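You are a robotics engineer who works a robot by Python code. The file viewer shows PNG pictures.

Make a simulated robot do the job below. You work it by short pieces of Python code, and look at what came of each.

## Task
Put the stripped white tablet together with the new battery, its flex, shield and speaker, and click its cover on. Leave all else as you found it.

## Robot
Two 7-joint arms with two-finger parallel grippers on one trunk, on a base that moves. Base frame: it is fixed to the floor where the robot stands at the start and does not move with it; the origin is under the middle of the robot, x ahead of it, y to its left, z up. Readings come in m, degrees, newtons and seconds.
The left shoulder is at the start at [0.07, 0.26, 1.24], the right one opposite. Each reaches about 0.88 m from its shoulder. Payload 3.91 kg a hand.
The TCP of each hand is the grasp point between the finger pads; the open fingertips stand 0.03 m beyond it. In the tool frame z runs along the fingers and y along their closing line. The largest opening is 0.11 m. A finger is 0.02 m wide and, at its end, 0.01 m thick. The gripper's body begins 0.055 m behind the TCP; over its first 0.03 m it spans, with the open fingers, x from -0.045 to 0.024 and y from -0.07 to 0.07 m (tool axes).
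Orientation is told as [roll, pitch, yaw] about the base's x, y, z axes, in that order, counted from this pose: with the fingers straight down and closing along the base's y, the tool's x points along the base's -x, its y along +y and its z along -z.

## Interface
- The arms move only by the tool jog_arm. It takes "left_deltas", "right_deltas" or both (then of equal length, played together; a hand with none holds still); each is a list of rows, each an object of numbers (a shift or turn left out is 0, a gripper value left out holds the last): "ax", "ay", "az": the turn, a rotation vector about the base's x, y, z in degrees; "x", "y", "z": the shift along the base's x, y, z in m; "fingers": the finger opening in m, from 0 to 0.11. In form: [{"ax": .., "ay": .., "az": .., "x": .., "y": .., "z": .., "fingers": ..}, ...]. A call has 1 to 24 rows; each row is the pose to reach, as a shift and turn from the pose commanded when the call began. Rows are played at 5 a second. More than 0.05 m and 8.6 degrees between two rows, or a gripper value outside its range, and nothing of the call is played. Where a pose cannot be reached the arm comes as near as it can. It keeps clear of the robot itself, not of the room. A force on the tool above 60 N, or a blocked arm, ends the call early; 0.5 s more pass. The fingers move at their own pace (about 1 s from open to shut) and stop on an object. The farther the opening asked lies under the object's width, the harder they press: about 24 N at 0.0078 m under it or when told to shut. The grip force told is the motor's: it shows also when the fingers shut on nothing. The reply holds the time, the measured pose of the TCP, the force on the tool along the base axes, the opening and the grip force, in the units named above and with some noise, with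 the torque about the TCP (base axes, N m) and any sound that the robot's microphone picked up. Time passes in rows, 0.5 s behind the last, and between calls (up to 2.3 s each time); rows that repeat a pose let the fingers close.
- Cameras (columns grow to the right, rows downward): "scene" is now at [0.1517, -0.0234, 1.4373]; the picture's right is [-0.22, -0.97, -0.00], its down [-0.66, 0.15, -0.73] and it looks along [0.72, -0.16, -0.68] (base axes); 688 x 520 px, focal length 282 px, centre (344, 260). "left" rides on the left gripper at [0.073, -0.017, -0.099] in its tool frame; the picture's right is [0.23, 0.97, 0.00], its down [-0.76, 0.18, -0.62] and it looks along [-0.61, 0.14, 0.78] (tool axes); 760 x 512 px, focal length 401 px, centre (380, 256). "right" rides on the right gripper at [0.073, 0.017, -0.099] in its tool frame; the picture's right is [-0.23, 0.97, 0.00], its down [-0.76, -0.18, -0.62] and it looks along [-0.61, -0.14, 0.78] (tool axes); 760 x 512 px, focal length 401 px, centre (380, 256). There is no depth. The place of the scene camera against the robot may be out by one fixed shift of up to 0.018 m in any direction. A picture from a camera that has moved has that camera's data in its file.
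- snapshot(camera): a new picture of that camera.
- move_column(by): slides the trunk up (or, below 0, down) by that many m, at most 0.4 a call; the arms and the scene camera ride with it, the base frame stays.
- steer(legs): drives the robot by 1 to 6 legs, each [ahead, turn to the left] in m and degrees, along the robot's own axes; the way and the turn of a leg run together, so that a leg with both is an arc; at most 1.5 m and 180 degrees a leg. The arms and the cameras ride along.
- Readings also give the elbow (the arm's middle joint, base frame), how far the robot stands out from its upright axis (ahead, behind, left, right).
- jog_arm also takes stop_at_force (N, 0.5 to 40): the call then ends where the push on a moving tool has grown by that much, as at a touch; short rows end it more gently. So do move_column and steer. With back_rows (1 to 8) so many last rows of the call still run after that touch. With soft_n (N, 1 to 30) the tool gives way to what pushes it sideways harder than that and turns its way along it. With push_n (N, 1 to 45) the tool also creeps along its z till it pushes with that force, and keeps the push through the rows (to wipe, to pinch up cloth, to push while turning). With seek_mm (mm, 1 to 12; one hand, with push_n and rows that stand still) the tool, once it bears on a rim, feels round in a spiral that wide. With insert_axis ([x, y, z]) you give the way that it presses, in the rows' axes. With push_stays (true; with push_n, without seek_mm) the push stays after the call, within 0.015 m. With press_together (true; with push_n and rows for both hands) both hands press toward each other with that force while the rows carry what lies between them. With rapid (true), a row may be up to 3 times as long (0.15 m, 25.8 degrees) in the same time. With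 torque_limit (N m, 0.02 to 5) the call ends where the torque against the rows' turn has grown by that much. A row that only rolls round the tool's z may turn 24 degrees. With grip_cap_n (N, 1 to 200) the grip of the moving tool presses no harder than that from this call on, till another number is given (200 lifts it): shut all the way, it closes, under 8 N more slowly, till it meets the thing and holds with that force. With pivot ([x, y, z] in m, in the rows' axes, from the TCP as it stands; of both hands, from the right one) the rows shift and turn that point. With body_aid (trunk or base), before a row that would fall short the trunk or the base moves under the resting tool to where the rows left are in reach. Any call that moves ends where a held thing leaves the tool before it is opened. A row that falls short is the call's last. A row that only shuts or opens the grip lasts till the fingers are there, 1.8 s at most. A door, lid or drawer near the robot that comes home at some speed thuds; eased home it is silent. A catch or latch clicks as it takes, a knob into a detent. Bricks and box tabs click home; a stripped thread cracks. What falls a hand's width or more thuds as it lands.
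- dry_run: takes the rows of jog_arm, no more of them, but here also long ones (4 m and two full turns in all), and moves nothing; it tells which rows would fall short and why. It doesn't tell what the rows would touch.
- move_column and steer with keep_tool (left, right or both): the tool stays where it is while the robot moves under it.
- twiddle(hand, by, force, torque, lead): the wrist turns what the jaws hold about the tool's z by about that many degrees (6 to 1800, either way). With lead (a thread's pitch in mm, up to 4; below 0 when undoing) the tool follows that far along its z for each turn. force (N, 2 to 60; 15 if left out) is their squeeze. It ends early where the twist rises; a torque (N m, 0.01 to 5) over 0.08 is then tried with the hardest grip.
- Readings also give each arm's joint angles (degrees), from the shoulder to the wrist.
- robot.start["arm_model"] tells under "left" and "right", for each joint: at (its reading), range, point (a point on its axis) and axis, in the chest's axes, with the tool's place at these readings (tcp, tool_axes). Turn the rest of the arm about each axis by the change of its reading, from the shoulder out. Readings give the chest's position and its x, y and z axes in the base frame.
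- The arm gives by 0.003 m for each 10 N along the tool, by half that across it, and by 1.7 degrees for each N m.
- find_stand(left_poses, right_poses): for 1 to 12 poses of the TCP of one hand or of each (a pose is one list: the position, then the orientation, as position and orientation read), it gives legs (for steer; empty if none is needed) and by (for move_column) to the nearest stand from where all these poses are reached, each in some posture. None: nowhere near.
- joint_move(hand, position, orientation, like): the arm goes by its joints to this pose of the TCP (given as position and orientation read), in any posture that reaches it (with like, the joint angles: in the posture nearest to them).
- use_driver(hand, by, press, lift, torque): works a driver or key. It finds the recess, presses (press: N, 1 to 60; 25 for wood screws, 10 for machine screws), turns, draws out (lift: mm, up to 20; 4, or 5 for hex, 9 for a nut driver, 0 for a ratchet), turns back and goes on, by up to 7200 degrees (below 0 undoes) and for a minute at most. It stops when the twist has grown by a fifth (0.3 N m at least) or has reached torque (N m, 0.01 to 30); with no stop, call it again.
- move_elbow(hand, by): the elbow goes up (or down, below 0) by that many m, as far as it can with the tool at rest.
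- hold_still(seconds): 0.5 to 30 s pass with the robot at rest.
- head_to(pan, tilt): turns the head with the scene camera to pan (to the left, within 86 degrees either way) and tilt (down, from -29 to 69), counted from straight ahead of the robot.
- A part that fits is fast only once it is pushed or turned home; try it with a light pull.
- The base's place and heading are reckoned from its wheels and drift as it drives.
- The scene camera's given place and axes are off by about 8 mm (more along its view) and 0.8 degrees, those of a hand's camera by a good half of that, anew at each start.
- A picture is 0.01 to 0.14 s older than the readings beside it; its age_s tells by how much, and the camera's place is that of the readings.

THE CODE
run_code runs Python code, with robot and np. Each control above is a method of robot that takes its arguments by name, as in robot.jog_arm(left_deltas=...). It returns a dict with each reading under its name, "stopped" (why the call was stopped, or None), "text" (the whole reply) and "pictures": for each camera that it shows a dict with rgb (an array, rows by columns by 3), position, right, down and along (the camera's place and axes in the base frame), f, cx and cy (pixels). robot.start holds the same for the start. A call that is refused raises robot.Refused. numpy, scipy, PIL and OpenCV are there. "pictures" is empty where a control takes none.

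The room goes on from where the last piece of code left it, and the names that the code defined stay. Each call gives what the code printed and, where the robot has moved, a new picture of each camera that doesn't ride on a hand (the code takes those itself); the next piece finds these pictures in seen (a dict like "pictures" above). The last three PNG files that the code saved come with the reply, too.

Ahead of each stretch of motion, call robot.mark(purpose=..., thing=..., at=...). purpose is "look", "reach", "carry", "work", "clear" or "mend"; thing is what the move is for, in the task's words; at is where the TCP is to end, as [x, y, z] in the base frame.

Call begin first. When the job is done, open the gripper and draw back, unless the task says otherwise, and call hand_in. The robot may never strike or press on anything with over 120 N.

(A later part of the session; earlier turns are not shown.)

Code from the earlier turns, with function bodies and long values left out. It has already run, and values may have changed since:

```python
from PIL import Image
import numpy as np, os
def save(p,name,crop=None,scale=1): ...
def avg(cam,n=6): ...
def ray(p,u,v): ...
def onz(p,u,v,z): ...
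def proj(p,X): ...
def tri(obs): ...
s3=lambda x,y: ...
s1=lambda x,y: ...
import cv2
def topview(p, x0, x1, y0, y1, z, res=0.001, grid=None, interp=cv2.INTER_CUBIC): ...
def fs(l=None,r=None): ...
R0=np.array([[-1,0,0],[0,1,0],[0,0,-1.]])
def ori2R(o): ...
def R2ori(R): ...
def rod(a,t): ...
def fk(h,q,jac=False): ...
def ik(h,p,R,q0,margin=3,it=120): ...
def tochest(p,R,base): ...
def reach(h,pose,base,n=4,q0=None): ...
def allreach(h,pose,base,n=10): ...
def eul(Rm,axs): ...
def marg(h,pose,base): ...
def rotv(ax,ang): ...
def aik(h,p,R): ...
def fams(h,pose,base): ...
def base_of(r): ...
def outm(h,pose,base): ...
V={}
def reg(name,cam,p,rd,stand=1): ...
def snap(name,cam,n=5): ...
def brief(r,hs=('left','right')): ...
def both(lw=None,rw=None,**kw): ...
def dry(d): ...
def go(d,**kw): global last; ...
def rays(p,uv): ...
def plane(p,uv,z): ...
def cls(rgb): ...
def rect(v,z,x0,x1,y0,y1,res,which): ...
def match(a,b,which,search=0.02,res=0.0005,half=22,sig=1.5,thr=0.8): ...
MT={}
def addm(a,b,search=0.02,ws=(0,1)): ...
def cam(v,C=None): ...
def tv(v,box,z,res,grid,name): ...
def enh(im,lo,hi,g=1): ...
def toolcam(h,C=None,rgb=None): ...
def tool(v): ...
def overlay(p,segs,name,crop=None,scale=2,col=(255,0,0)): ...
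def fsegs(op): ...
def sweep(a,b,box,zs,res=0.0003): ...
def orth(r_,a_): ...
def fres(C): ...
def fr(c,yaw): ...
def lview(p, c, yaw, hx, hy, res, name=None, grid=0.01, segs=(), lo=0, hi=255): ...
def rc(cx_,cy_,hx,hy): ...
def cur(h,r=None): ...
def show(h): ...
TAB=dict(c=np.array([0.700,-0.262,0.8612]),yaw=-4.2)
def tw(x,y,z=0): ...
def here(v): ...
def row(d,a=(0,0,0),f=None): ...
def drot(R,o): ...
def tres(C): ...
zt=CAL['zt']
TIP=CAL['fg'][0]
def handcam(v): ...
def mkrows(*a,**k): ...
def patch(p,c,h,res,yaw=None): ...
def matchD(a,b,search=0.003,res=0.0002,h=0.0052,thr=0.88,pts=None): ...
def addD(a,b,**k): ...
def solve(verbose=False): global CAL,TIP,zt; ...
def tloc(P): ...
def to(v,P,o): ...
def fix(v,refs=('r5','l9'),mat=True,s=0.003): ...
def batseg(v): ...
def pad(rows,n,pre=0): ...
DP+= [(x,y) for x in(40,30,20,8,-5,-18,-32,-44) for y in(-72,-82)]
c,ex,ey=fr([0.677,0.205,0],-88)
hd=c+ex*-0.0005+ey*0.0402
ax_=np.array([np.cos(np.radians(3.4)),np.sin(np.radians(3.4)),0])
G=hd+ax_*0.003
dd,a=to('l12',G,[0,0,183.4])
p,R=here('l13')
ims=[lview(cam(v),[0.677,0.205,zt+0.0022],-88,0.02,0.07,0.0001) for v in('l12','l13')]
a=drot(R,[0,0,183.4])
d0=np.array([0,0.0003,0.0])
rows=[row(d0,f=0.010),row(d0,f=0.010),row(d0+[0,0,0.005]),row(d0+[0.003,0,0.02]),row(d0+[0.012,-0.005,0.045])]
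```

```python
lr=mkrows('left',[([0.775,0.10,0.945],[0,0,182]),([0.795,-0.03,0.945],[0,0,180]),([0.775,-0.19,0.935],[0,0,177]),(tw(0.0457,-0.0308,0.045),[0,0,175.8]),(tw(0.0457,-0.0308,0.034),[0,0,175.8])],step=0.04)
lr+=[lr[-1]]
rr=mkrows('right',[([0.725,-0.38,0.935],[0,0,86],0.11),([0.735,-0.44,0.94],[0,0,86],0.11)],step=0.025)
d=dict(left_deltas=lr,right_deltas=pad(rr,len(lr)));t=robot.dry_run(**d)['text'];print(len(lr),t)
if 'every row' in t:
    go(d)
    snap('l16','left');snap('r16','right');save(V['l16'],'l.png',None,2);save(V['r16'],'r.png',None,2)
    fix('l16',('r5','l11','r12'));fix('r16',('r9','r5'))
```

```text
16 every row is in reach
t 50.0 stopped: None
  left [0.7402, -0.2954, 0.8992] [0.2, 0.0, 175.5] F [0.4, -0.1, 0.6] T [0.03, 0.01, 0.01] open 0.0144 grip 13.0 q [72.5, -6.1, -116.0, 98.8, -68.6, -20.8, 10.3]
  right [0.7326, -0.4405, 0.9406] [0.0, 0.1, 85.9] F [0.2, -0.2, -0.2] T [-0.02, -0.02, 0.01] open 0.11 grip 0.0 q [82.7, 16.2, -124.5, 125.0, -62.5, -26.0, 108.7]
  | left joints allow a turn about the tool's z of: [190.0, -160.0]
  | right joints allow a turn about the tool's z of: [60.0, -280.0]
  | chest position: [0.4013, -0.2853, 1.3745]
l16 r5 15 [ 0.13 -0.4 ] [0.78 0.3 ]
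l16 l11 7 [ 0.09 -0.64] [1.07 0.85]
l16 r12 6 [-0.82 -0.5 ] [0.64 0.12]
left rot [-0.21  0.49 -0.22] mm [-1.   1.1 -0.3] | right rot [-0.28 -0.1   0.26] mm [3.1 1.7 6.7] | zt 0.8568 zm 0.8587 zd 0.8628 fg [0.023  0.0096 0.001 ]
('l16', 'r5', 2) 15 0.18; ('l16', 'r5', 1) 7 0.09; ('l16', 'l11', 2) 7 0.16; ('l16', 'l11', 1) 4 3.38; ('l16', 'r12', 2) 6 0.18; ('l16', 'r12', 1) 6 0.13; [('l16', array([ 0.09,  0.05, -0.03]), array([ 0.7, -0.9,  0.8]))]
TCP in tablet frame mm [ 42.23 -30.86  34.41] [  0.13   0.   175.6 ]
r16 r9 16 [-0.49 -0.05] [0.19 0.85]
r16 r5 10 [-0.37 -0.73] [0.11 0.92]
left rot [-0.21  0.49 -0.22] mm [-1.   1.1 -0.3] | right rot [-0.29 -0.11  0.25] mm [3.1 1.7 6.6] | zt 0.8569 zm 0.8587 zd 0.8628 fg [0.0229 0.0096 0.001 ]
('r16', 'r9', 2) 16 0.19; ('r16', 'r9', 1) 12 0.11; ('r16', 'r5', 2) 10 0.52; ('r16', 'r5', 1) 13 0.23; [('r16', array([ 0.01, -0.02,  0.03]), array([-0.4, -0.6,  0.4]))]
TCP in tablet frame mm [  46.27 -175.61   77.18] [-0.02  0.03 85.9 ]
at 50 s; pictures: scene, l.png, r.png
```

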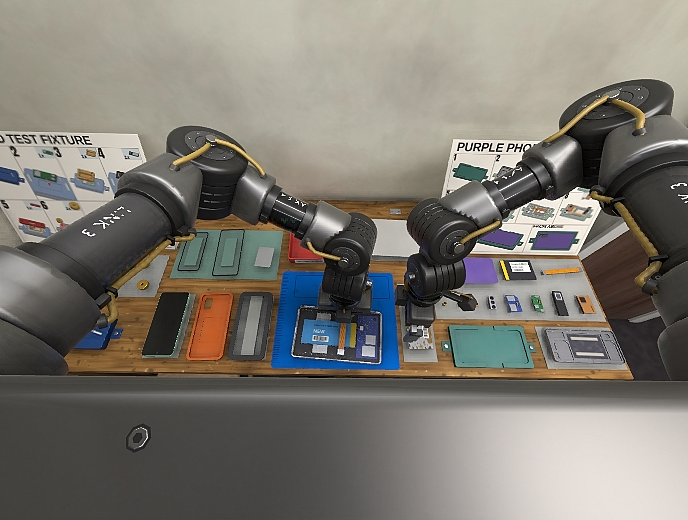

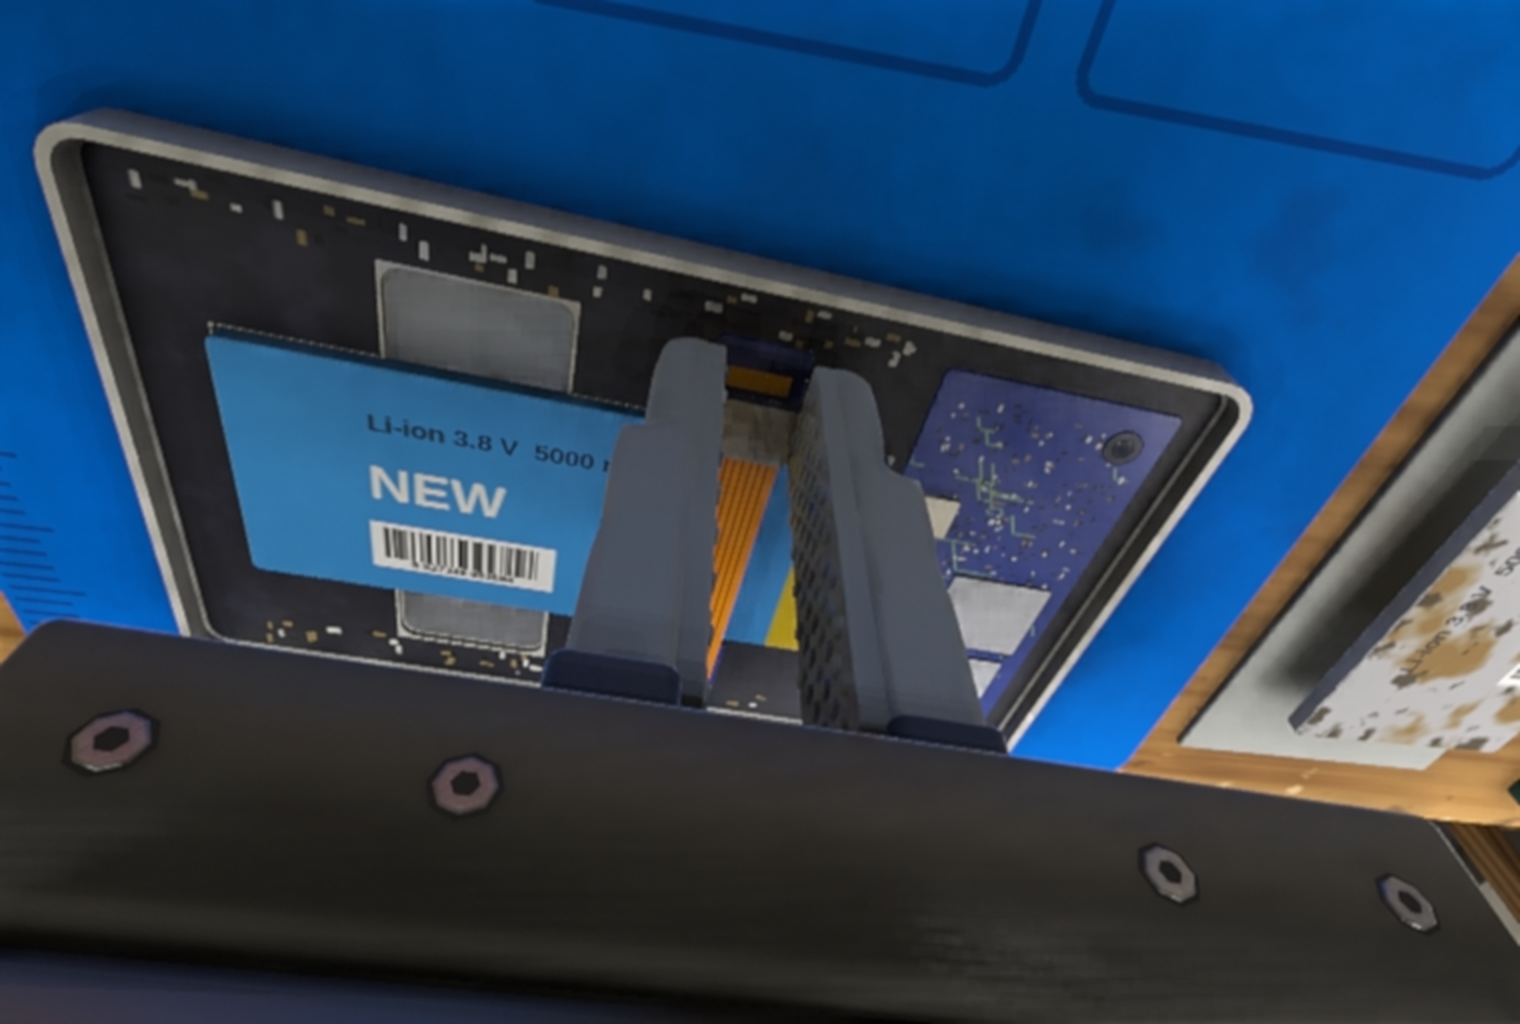

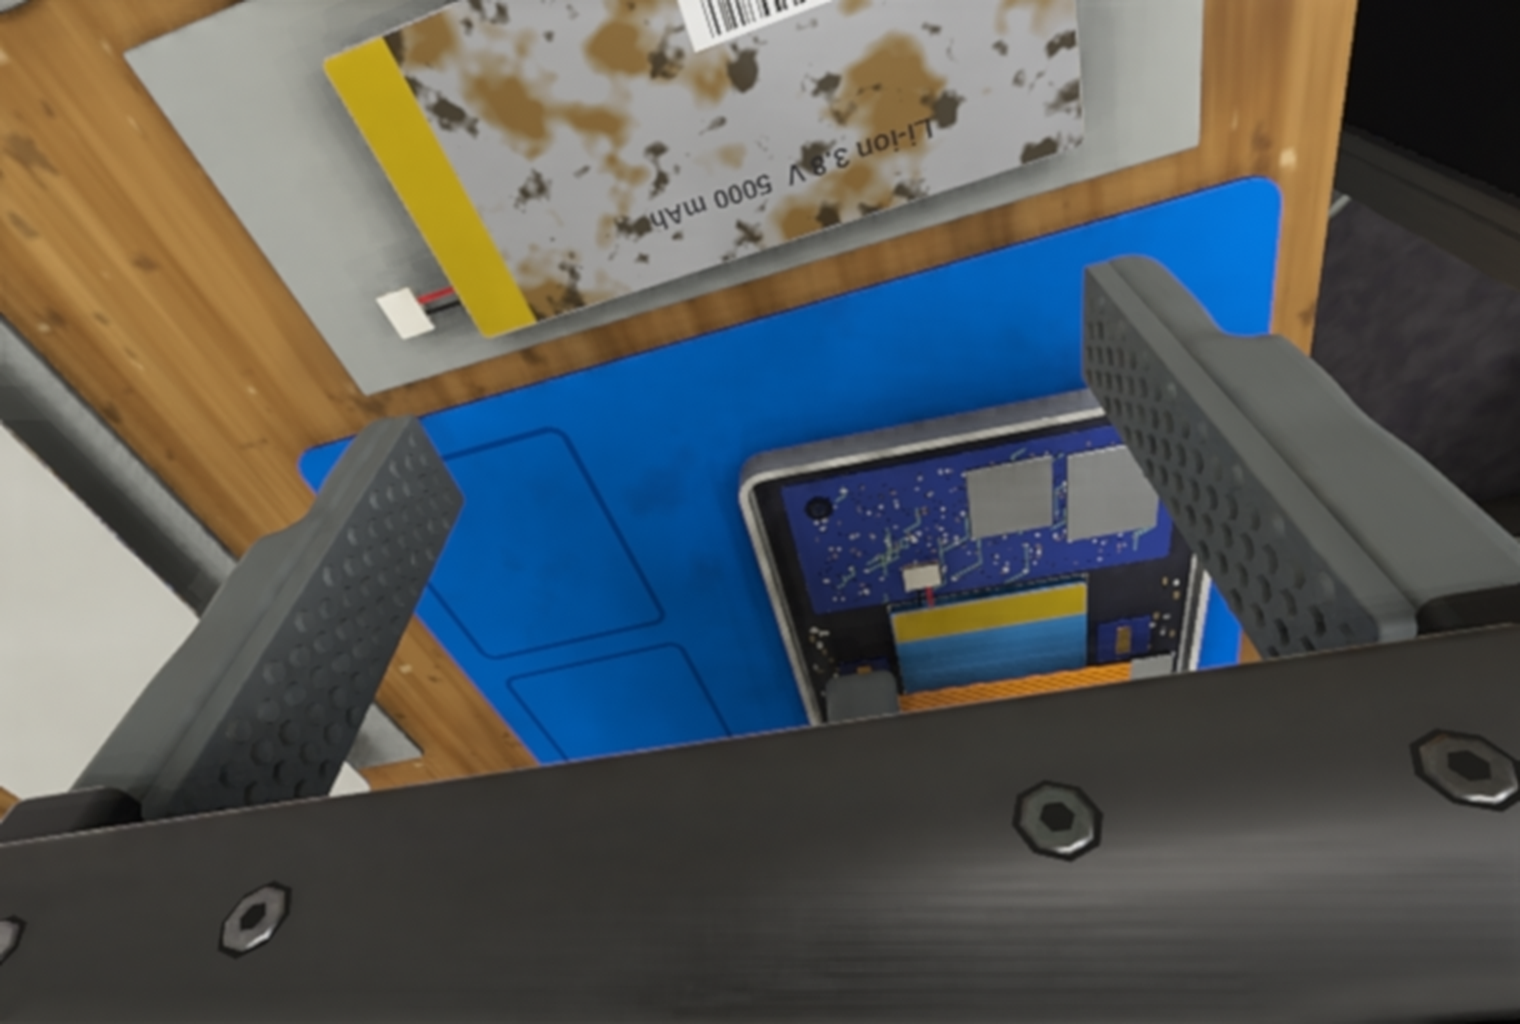

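```python
DP=[p_ for p_ in DP if p_ not in [(28,-60),(-28,-60),(28,67),(-28,67),(20,-72),(20,-82),(8,-72)]]
for k in [('l16','l11',1),('r16','r5',2),('r16','r9',2),('l16','r5',2)]:MT.pop(k)
addD('r16','r11');addD('r16','r12');addD('l16','r5');solve(['l16','r16'])
def hp(v,pts):
    p,R=here(v);return np.array([p+R@R0@np.array(q) for q in pts])
def flexseg(v,yaw=0,droop=0):
    out=[]
    for c0,hx,hy in((0,0.006,0.0075),(0.0818,0.006,0.0075),(0.0409,0.035,0.0065)):
        out.append(hp(v,[[0.0047+x,-0.0001+y+x*np.radians(yaw),-TIP+0.0024-x*np.radians(droop)] for x,y in rc(c0,0,hx,hy)]))
    return out
a=overlay(cam('r16'),flexseg('l16'),None,(400,290,610,370),7)
b=overlay(cam('r16'),flexseg('l16',-0.55,0),None,(400,290,610,370),7)
c=overlay(cam('r16'),flexseg('l16',0,2.8),None,(400,290,610,370),7)
Image.fromarray(np.vstack([a,b,c])).save('a.png')
segs=[rc(0.0411,-0.0308,0.002,0.006),rc(-0.0408,-0.0308,0.002,0.006)]
ims=[lview(cam(v),tw(0,0,0.0005),TAB['yaw'],0.06,0.05,0.00014,segs=segs,hi=160) for v in('l11','l16','r12')]
Image.fromarray(np.hstack([i[:,300:] for i in ims])).save('b.png')
print(tloc(here('l16')[0])*1e3,R2ori(here('l16')[1]))
```

```text
r16 r11 12 [0.05 0.25] [0.08 0.14]
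r16 r12 13 [ 0.12 -0.23] [0.13 0.56]
l16 r5 16 [ 0.07 -0.01] [0.18 0.23]
left rot [-0.2   0.49 -0.23] mm [-1.   1.1 -0.3] | right rot [-0.29 -0.11  0.26] mm [3.1 1.7 6.7] | zt 0.8568 zm 0.8588 zd 0.8629 fg [0.023  0.0096 0.001 ]
('l16', 'r5', 1) 7 0.06; ('l16', 'l11', 2) 7 0.11; ('l16', 'r12', 2) 6 0.2; ('l16', 'r12', 1) 6 0.11; ('r16', 'r9', 1) 12 0.09; ('r16', 'r5', 1) 13 0.22; ('r16', 'r11', 2) 12 0.12; ('r16', 'r12', 2) 13 0.35; ('l16', 'r5', 2) 16 0.16; [('l16', array([ 0.08,  0.05, -0.01]), array([ 0.6, -0.9,  0.6])), ('r16', array([0.05, 0.03, 0.01]), array([-0.2, -0.6,  0.3]))]
[ 42.141  -30.896   34.2579] [  0.1405   0.0014 175.6175]
at 50 s; pictures: a.png, b.png
```

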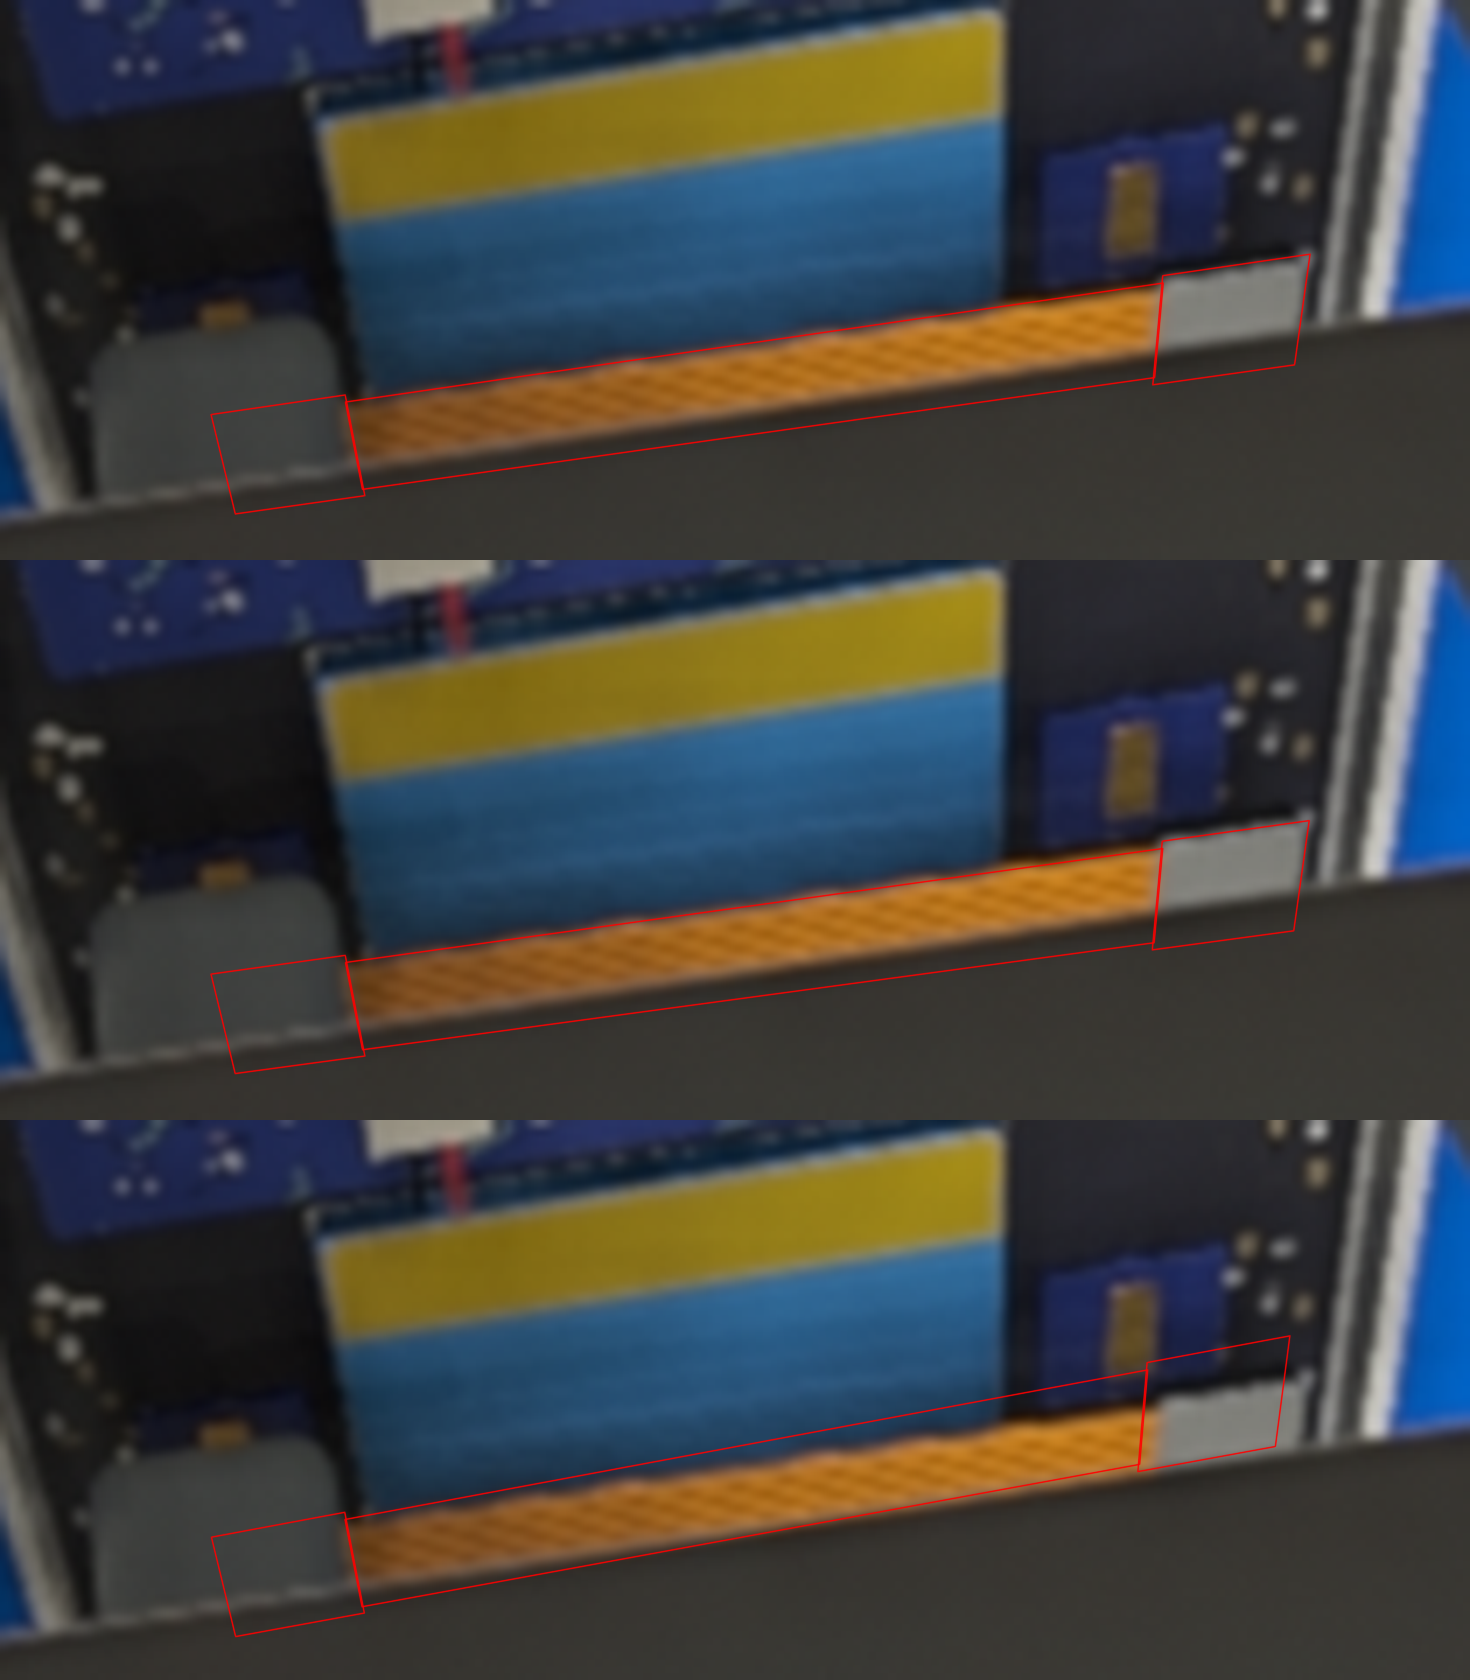

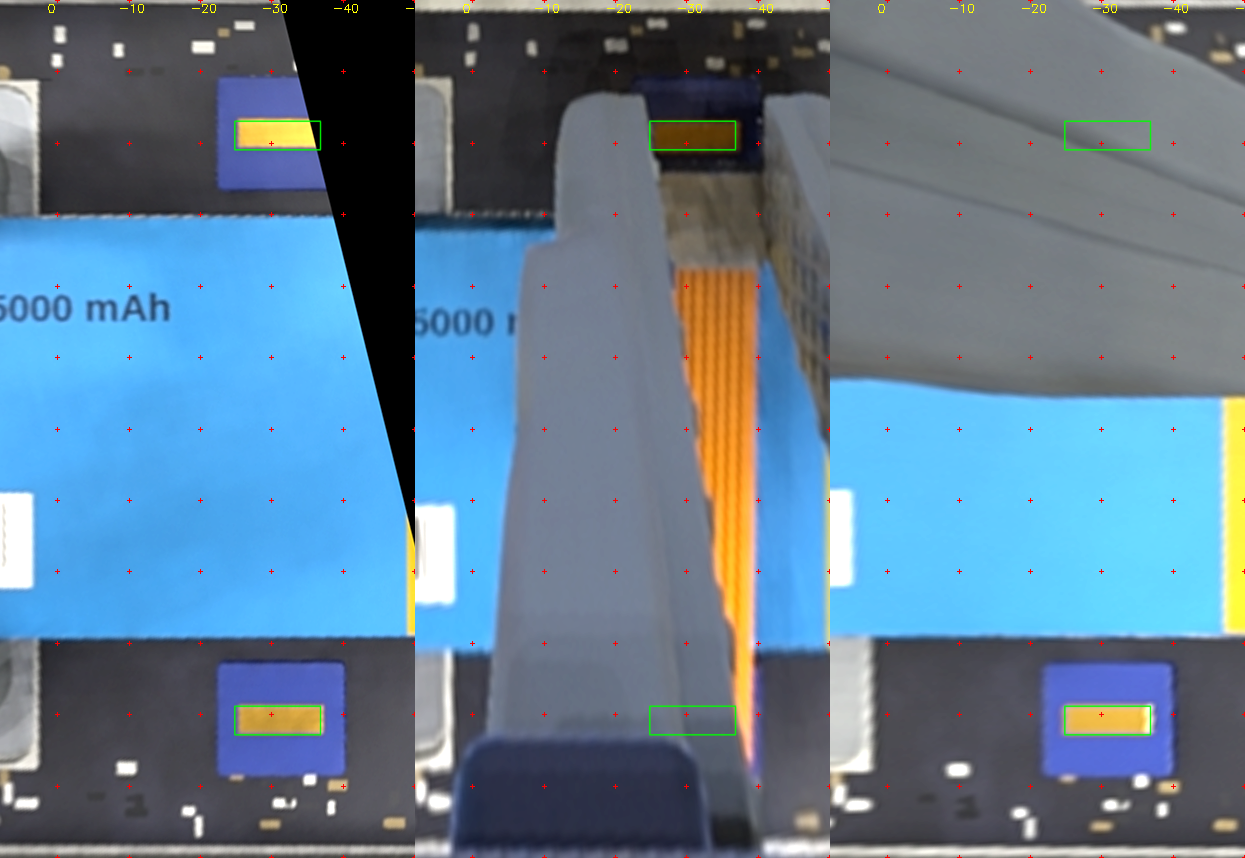

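```python
def tvec(x,y,z): return tw(x,y,z)-tw(0,0,0)
dd=tvec(0.0007,-0.0008,-0.008);a=[0,0,0.4]
go(dict(left_deltas=[row(dd*0.35,a),row(dd*0.7,a),row(dd*0.9,a),row(dd,a)]))
snap('l17','left');snap('r17','right');fix('l17',('r5','l16'),mat=False);fix('r17',('r16','r11'),mat=False)
print((tloc(np.array([s[:4].mean(0) for s in flexseg('l17',-0.4,0.3)[:2]]))*1e3).round(1))
overlay(cam('r17'),flexseg('l17',-0.4,0.3),'a.png',(400,290,610,370),7);
```

```text
t 51.1 stopped: None
  left [0.7411, -0.2971, 0.8891] [0.2, 0.0, 175.5] F [0.2, 0.2, 0.2] T [0.0, -0.01, -0.02] open 0.0144 grip 12.9 q [71.7, -6.2, -116.4, 97.1, -67.8, -21.1, 9.0]
  | left joints allow a turn about the tool's z of: [190.0, -160.0]
  | chest position: [0.4013, -0.2857, 1.3745]
l17 r5 3 [ 1.89 -1.75] [0.38 1.01]
l17 l16 13 [ 1.9  -1.68] [0.05 0.71]
left rot [-0.2   0.49 -0.23] mm [-0.9  1.1 -0.2] | right rot [-0.29 -0.11  0.26] mm [3.1 1.7 6.6] | zt 0.8569 zm 0.8588 zd 0.8630 fg [0.023  0.0096 0.001 ]
('l17', 'r5', 2) 3 0.33; ('l17', 'l16', 2) 13 0.07; [('l17', array([-0.01, -0.03,  0.02]), array([ 0.6, -1.1, -1.9]))]
TCP in tablet frame mm [ 43.59 -32.37  26.34] [  0.11   0.09 175.65]
r17 r16 15 [-0.49  0.28] [0.25 0.19]
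r17 r11 7 [-0.4   0.25] [0.07 0.14]
left rot [-0.2   0.49 -0.23] mm [-0.9  1.1 -0.2] | right rot [-0.3  -0.1   0.26] mm [3.1 1.7 6.6] | zt 0.8569 zm 0.8588 zd 0.8630 fg [0.023  0.0096 0.001 ]
('r17', 'r16', 2) 15 0.1; ('r17', 'r11', 2) 7 0.05; [('r17', array([0.05, 0.01, 0.01]), array([-0.3, -0.3,  0.3]))]
TCP in tablet frame mm [  46.33 -175.61   76.77] [ 0.01 -0.03 85.87]
[[ 38.9 -32.3   5.7]
 [-42.9 -31.5   5.2]]
at 51 s; pictures: scene, a.png
```

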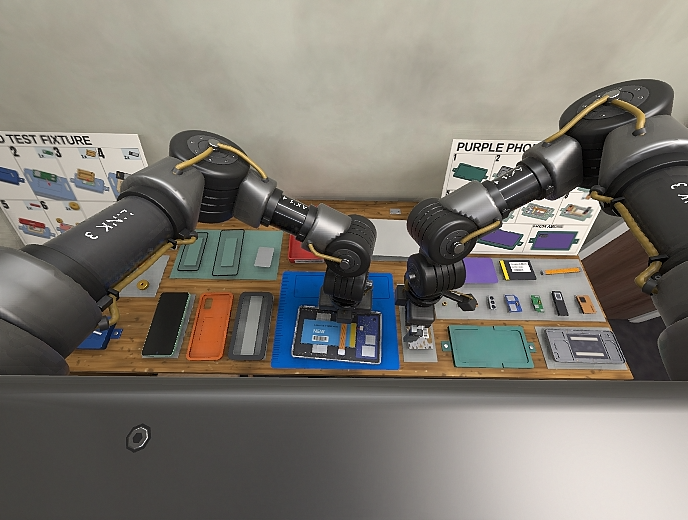

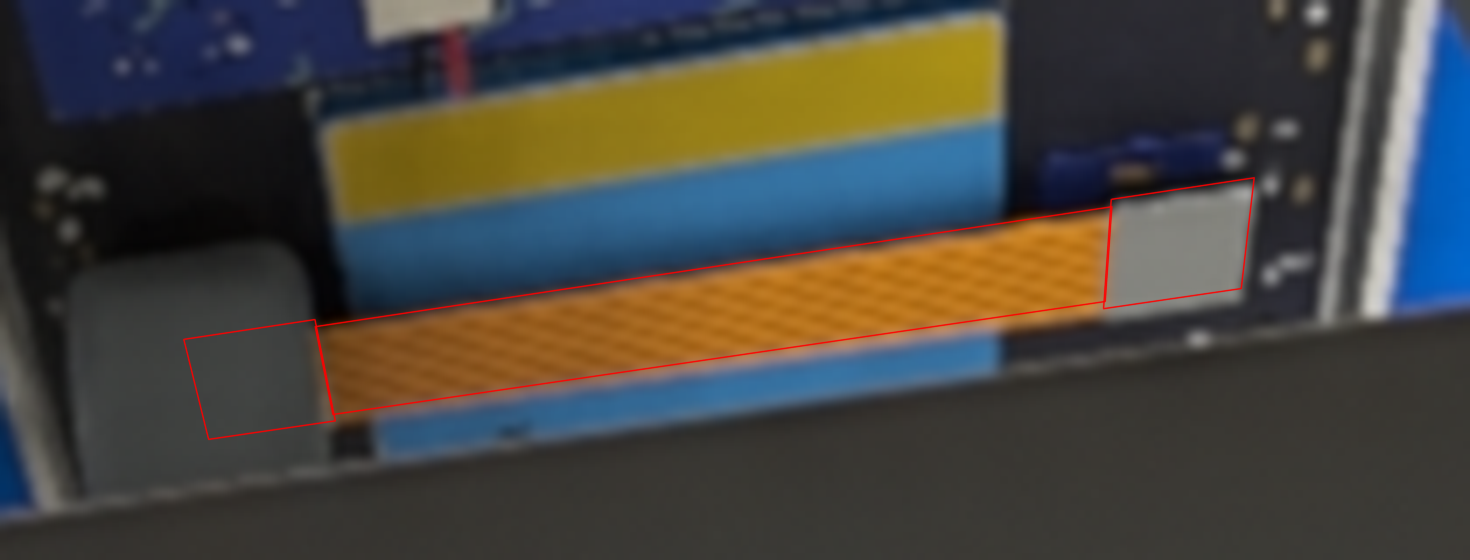

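```python
dd=tvec(0.0019,0.0010,-0.0012);a=[0,0,0.4]
go(dict(left_deltas=[row(dd*0.6,a),row(dd,a),row(dd,a)]))
snap('l18','left');snap('r18','right');fix('l18',('l17','l16'),mat=False);fix('r18',('r16','r11'),mat=False)
print((tloc(np.array([s[:4].mean(0) for s in flexseg('l18',-0.4,0.3)[:2]]))*1e3).round(1))
overlay(cam('r18'),flexseg('l18',-0.4,0.3),'a.png',(400,290,610,370),7);
```

```text
t 51.9 stopped: None
  left [0.7446, -0.2953, 0.8873] [0.2, 0.0, 176.1] F [0.9, 0.5, 1.0] T [0.02, -0.01, 0.01] open 0.0144 grip 12.6 q [71.6, -6.0, -116.4, 96.7, -67.6, -21.0, 8.8]
  | left joints allow a turn about the tool's z of: [190.0, -170.0]
  | chest position: [0.4013, -0.2857, 1.3745]
l18 l17 11 [-0.73 -0.02] [0.54 0.38]
l18 l16 10 [-0.77 -0.03] [0.02 0.05]
left rot [-0.2   0.49 -0.23] mm [-0.9  1.1 -0.2] | right rot [-0.3  -0.1   0.26] mm [3.1 1.7 6.6] | zt 0.8569 zm 0.8589 zd 0.8630 fg [0.023  0.0096 0.001 ]
('l18', 'l17', 2) 11 0.06; ('l18', 'l16', 2) 10 0.04; [('l18', array([-0.  ,  0.01,  0.02]), array([-0.7,  0.1, -0. ]))]
TCP in tablet frame mm [ 45.83 -31.32  25.01] [  0.12   0.04 176.16]
r18 r16 16 [-0.37  0.33] [0.23 0.18]
r18 r11 11 [-0.33  0.29] [0.73 0.2 ]
left rot [-0.2   0.49 -0.24] mm [-0.9  1.1 -0.2] | right rot [-0.3  -0.1   0.26] mm [3.1 1.7 6.6] | zt 0.8569 zm 0.8588 zd 0.8630 fg [0.023  0.0096 0.001 ]
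('r18', 'r16', 2) 16 0.11; ('r18', 'r11', 2) 11 0.07; [('r18', array([ 0.04,  0.02, -0.01]), array([-0.2, -0.2,  0.2]))]
TCP in tablet frame mm [  46.38 -175.53   76.71] [ 0.03 -0.01 85.85]
[[ 41.1 -31.3   4.5]
 [-40.7 -31.2   4. ]]
at 52 s; pictures: scene, a.png
```

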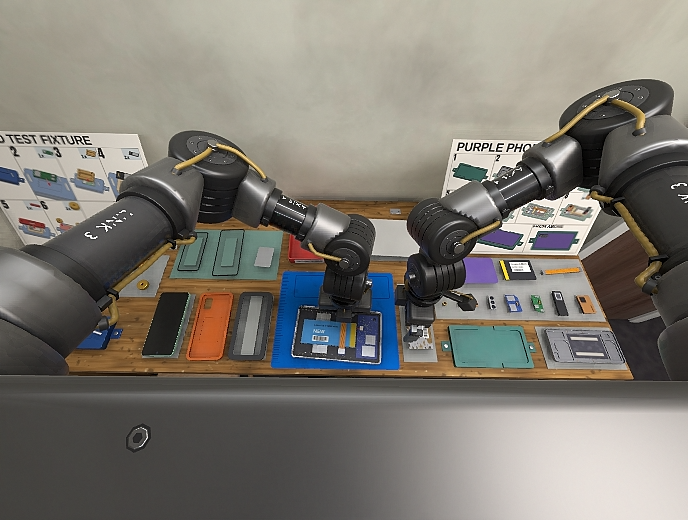

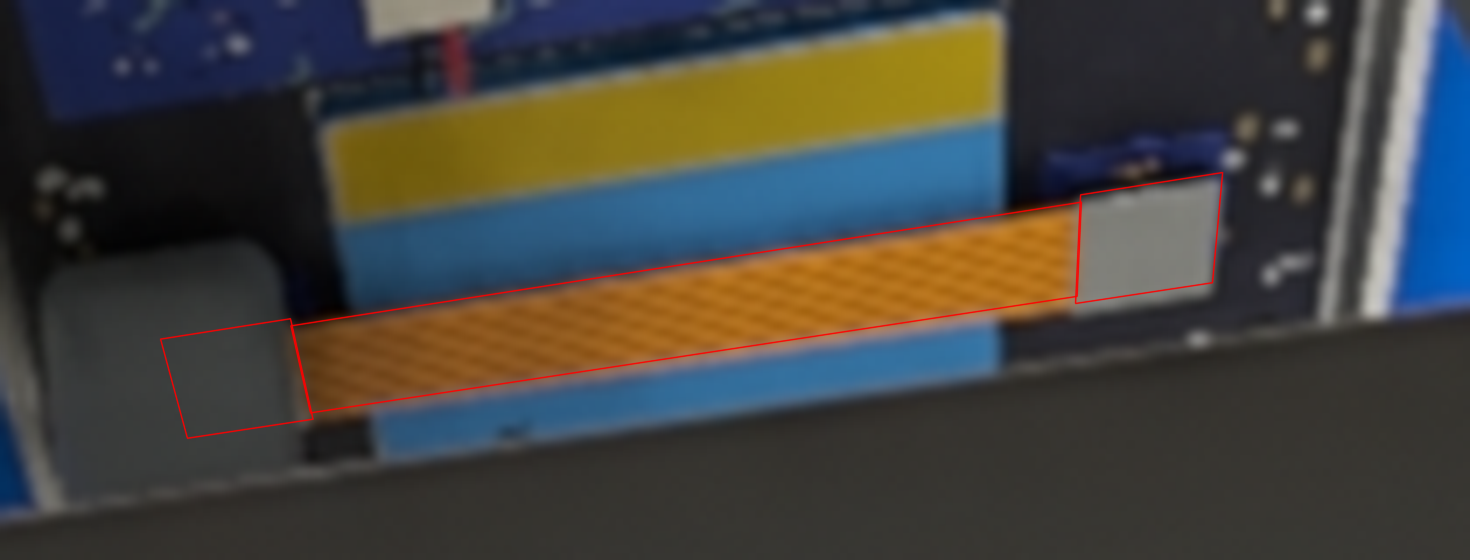

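```python
robot.mark(purpose='work',thing='flex',at=list(tw(0.0458,-0.0312,0.0233)))
rows=[row(tvec(0,-0.0002,-0.0008*k)) for k in range(1,11)]
go(dict(left_deltas=rows),stop_at_force=6)
snap('l19','left');snap('r19','right');fix('l19',('l18','l16'),mat=False);fix('r19',('r16','r11'),mat=False)
print((tloc(np.array([s[:4].mean(0) for s in flexseg('l19',-0.4,0.3)[:2]]))*1e3).round(1))
overlay(cam('r19'),flexseg('l19',-0.4,0.3),'a.png',(400,290,610,370),7);save(V['l19'],'l.png',(250,100,510,380),4)
```

```text
t 53.7 stopped: stopped in row 7 (left hand): the force on the tool changed by as much as was asked; the commanded pose now lies on the row's line, as far along as the tool got
  left [0.7446, -0.2955, 0.8881] [0.1, -0.1, 176.1] F [-2.6, 0.2, 0.6] T [0.05, 0.13, 0.0] open 0.0144 grip 12.7 q [71.5, -6.0, -116.4, 96.3, -67.5, -20.8, 8.3]
  | left joints allow a turn about the tool's z of: [190.0, -170.0]
  | chest position: [0.4009, -0.2865, 1.374]
  | heard: snap
  | stopped in row 7 (left hand): the force on the tool changed by as much as was asked; the commanded pose now lies on the row's line, as far along as the tool got
l19 l18 26 [-0.83 -1.12] [0.36 0.19]
l19 l16 11 [-0.37 -1.21] [0.31 1.04]
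left rot [-0.19  0.49 -0.23] mm [-0.9  1.2 -0.1] | right rot [-0.3  -0.1   0.26] mm [3.1 1.7 6.6] | zt 0.8570 zm 0.8589 zd 0.8630 fg [0.0229 0.0096 0.001 ]
('l19', 'l18', 2) 26 0.16; ('l19', 'l16', 2) 11 0.13; [('l19', array([-0.05,  0.19, -0.05]), array([-0.4, -0.8, -0.7]))]
TCP in tablet frame mm [ 45.93 -31.34  24.03] [  0.19  -0.23 176.12]
r19 r16 14 [-0.99  0.45] [0.15 0.16]
r19 r11 12 [-0.94  0.41] [0.23 0.76]
left rot [-0.19  0.49 -0.24] mm [-0.9  1.2 -0.1] | right rot [-0.3  -0.09  0.26] mm [3.1 1.7 6.6] | zt 0.8570 zm 0.8589 zd 0.8630 fg [0.0229 0.0096 0.001 ]
('r19', 'r16', 2) 14 0.11; ('r19', 'r11', 2) 12 0.09; [('r19', array([ 0.03,  0.06, -0.03]), array([-0.7, -0.1,  0.4]))]
TCP in tablet frame mm [  45.42 -175.6    76.96] [ 0.04  0.   85.83]
[[ 41.2 -31.3   3.5]
 [-40.6 -31.2   3.4]]
at 54 s; pictures: scene, a.png, l.png
```

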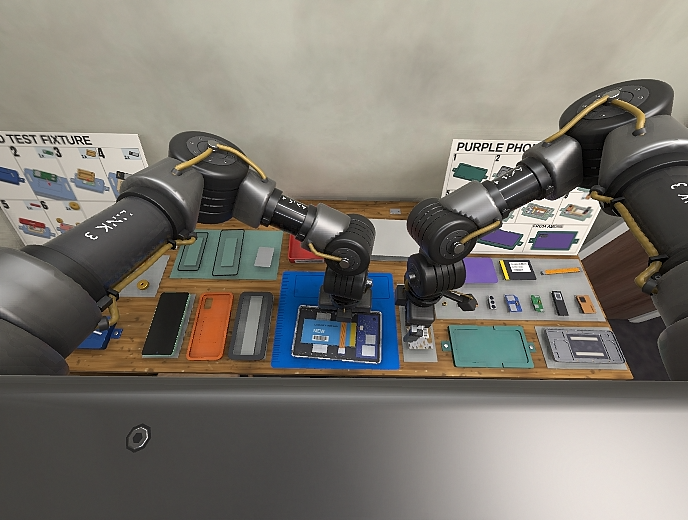

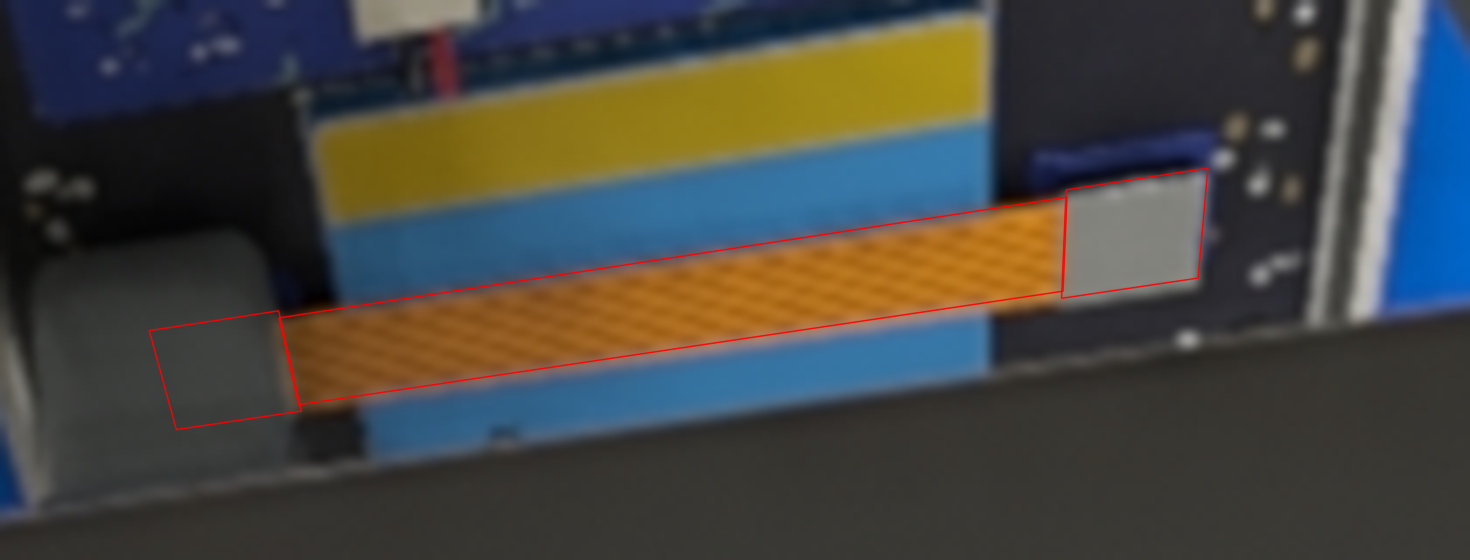

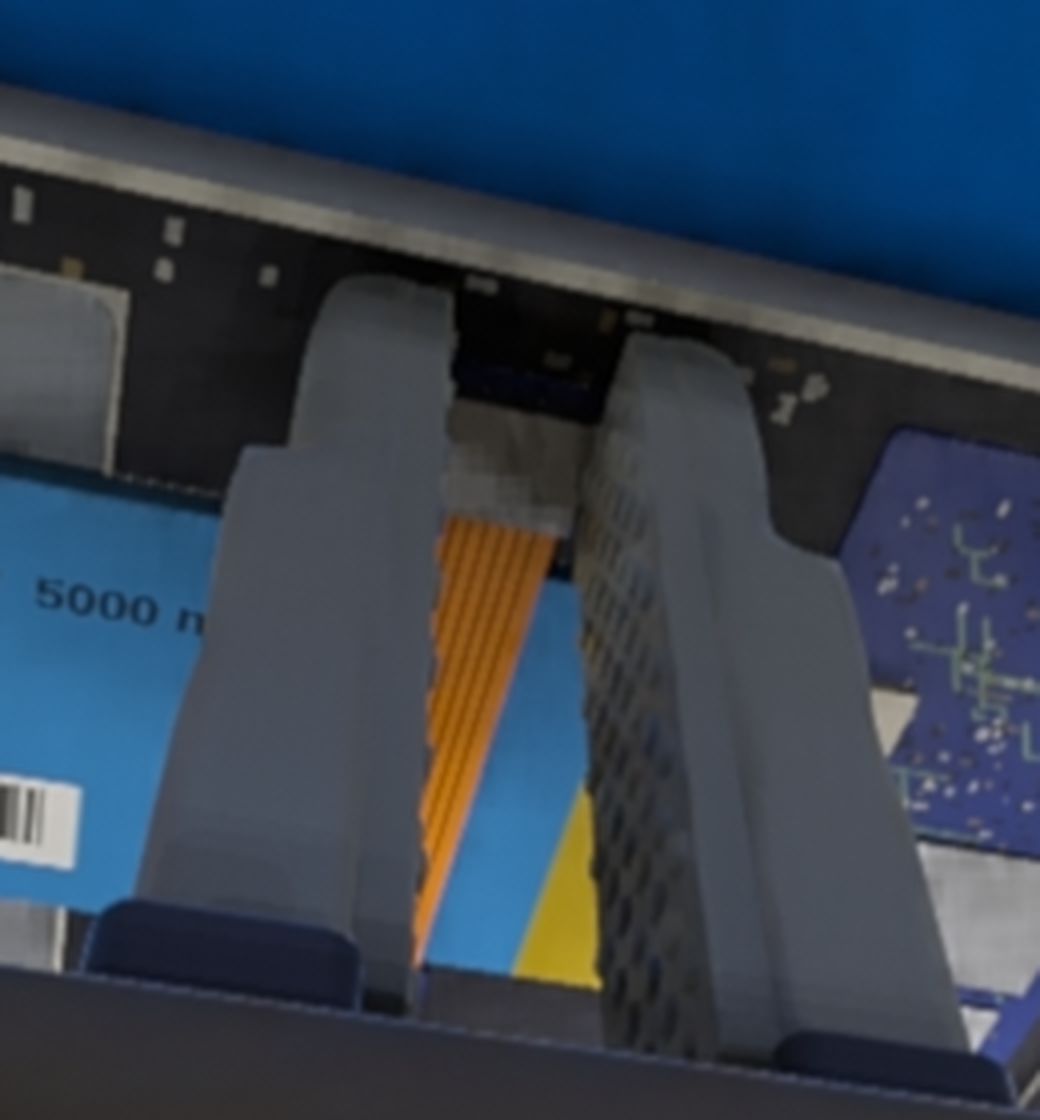

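```python
rows=[row([0,0,0],f=0.021),row(tvec(0,0,0.005),f=0.021),row(tvec(-0.008,0,0.013),f=0.021),row(tvec(-0.035,0,0.017),f=0.0),row(tvec(-0.068,0,0.016)),row(tvec(-0.084,0,0.012)),row(tvec(-0.0865,0,0.008)),row(tvec(-0.0865,0,0.006))]
d=dict(left_deltas=rows);t=robot.dry_run(**d)['text'];print(t)
if 'every row' in t:
    robot.mark(purpose='work',thing='flex',at=list(tw(-0.0407,-0.0312,0.0265)))
    go(d)
    rows=[row([0,0,-0.001*k]) for k in range(1,11)]+[row([0.002,0,-0.002]),row([0.008,0.004,0.018])]
    go(dict(left_deltas=rows),stop_at_force=7,back_rows=2)
    snap('l20','left');snap('r20','right');save(V['r20'],'a.png',(370,230,640,380),5)
```

```text
every row is in reach
t 56.0 stopped: None
  left [0.6601, -0.2893, 0.8927] [-0.1, 0.4, 176.0] F [-0.7, 1.0, -0.4] T [-0.01, 0.03, 0.0] open 0.0 grip 17.8 q [70.0, -11.3, -121.5, 109.6, -70.6, -27.8, 27.6]
  | left joints allow a turn about the tool's z of: [200.0, -140.0]
  | chest position: [0.4016, -0.287, 1.3753]
t 58.8 stopped: None
  left [0.6651, -0.2873, 0.9189] [0.0, 0.4, 176.0] F [-0.1, -0.7, -0.5] T [-0.02, 0.04, 0.01] open 0.0 grip 17.6 q [73.3, -10.9, -118.8, 113.6, -72.9, -25.6, 30.8]
  | left joints allow a turn about the tool's z of: [210.0, -140.0]
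  | a touch in row 7; it went on from row 11
  | chest position: [0.4011, -0.287, 1.3733]
at 59 s; pictures: scene, a.png
```

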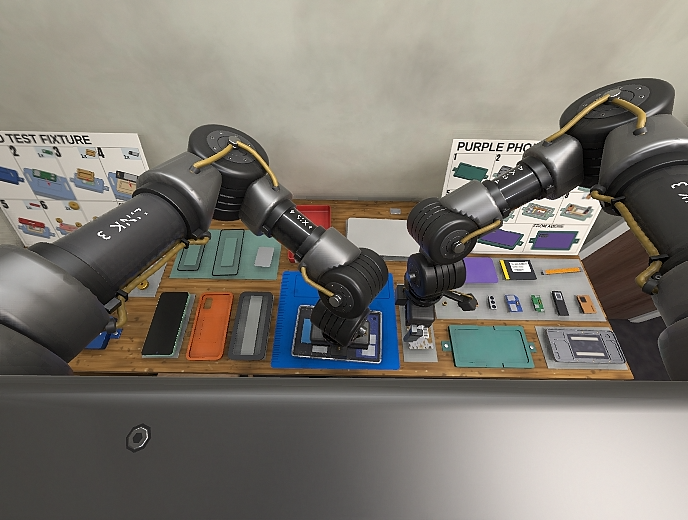

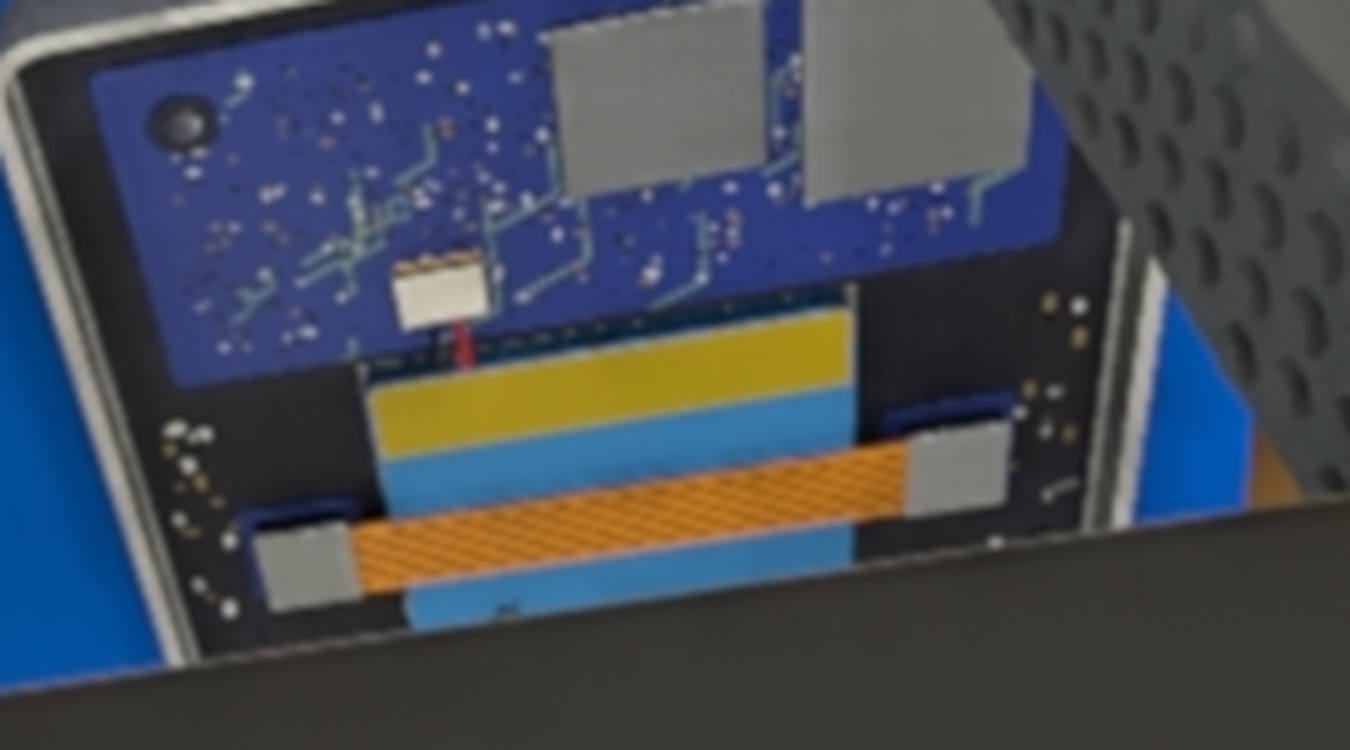

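```python
def wallview(p,x,y0,y1,z0,z1,res=0.001):
    zs_=np.arange(z1,z0,-res);ys=np.arange(y1,y0,-res);Zz,Y=np.meshgrid(zs_,ys,indexing='ij')
    uv=proj(p,np.stack([np.full_like(Y,x),Y,Zz],-1)).astype(np.float32)
    return cv2.remap(p['rgb'],uv[...,0]-.5,uv[...,1]-.5,cv2.INTER_CUBIC)
def wsweep(a,b,box):
    xs=np.arange(1.11,1.2,0.002);o=[]
    for x in xs:
        I=[np.log(wallview(cam(v),x,*box).astype(np.float32).mean(2)+5) for v in(a,b)]
        I=[cv2.GaussianBlur(i,(0,0),2)-cv2.GaussianBlur(i,(0,0),10) for i in I]
        o.append(np.corrcoef(I[0].ravel(),I[1].ravel())[0,1])
    return round(xs[int(np.argmax(o))],3),round(max(o),2)
print(wsweep('l2','l3',(-0.27,-0.14,0.862,0.895)),wsweep('l5','l6',(-0.07,0.03,0.865,0.92)),wsweep('l6','l8',(-0.07,0.03,0.865,0.92)),wsweep('l5','l8',(-0.07,0.03,0.865,0.93)),wsweep('s2','s15',(-0.05,0.1,0.9,1.05)),wsweep('s1','s2',(-0.45,-0.35,0.9,1.1)))
ims=[enh(wallview(cam(v),1.135,-0.3,0.1,0.83,1.0,0.0005),60,200) for v in('l3','l5','l6')]
Image.fromarray(np.vstack(ims)).save('a.png')
save(V['s1'],'b.png',(180,200,540,260),4)
print([onz(cam('s1'),u,v,0) for u,v in[(350,231),(350,222.5)]])
ims=[lview(cam(v),[1.08,-0.452,zt+0.002],0,0.03,0.035,0.00012) for v in('l3','l2','r3')]
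Image.fromarray(np.hstack(ims)).save('c.png')
```

```text
(np.float64(1.128), np.float64(0.97)) (np.float64(1.112), np.float64(0.18)) (np.float64(1.12), np.float64(0.31)) (np.float64(1.12), np.float64(0.35)) (np.float64(1.134), np.float64(0.76)) (np.float64(1.11), np.float64(0.0))
[array([ 1.1252, -0.0661,  0.    ]), array([ 1.189, -0.067, -0.   ])]
at 59 s; pictures: a.png, b.png, c.png
```

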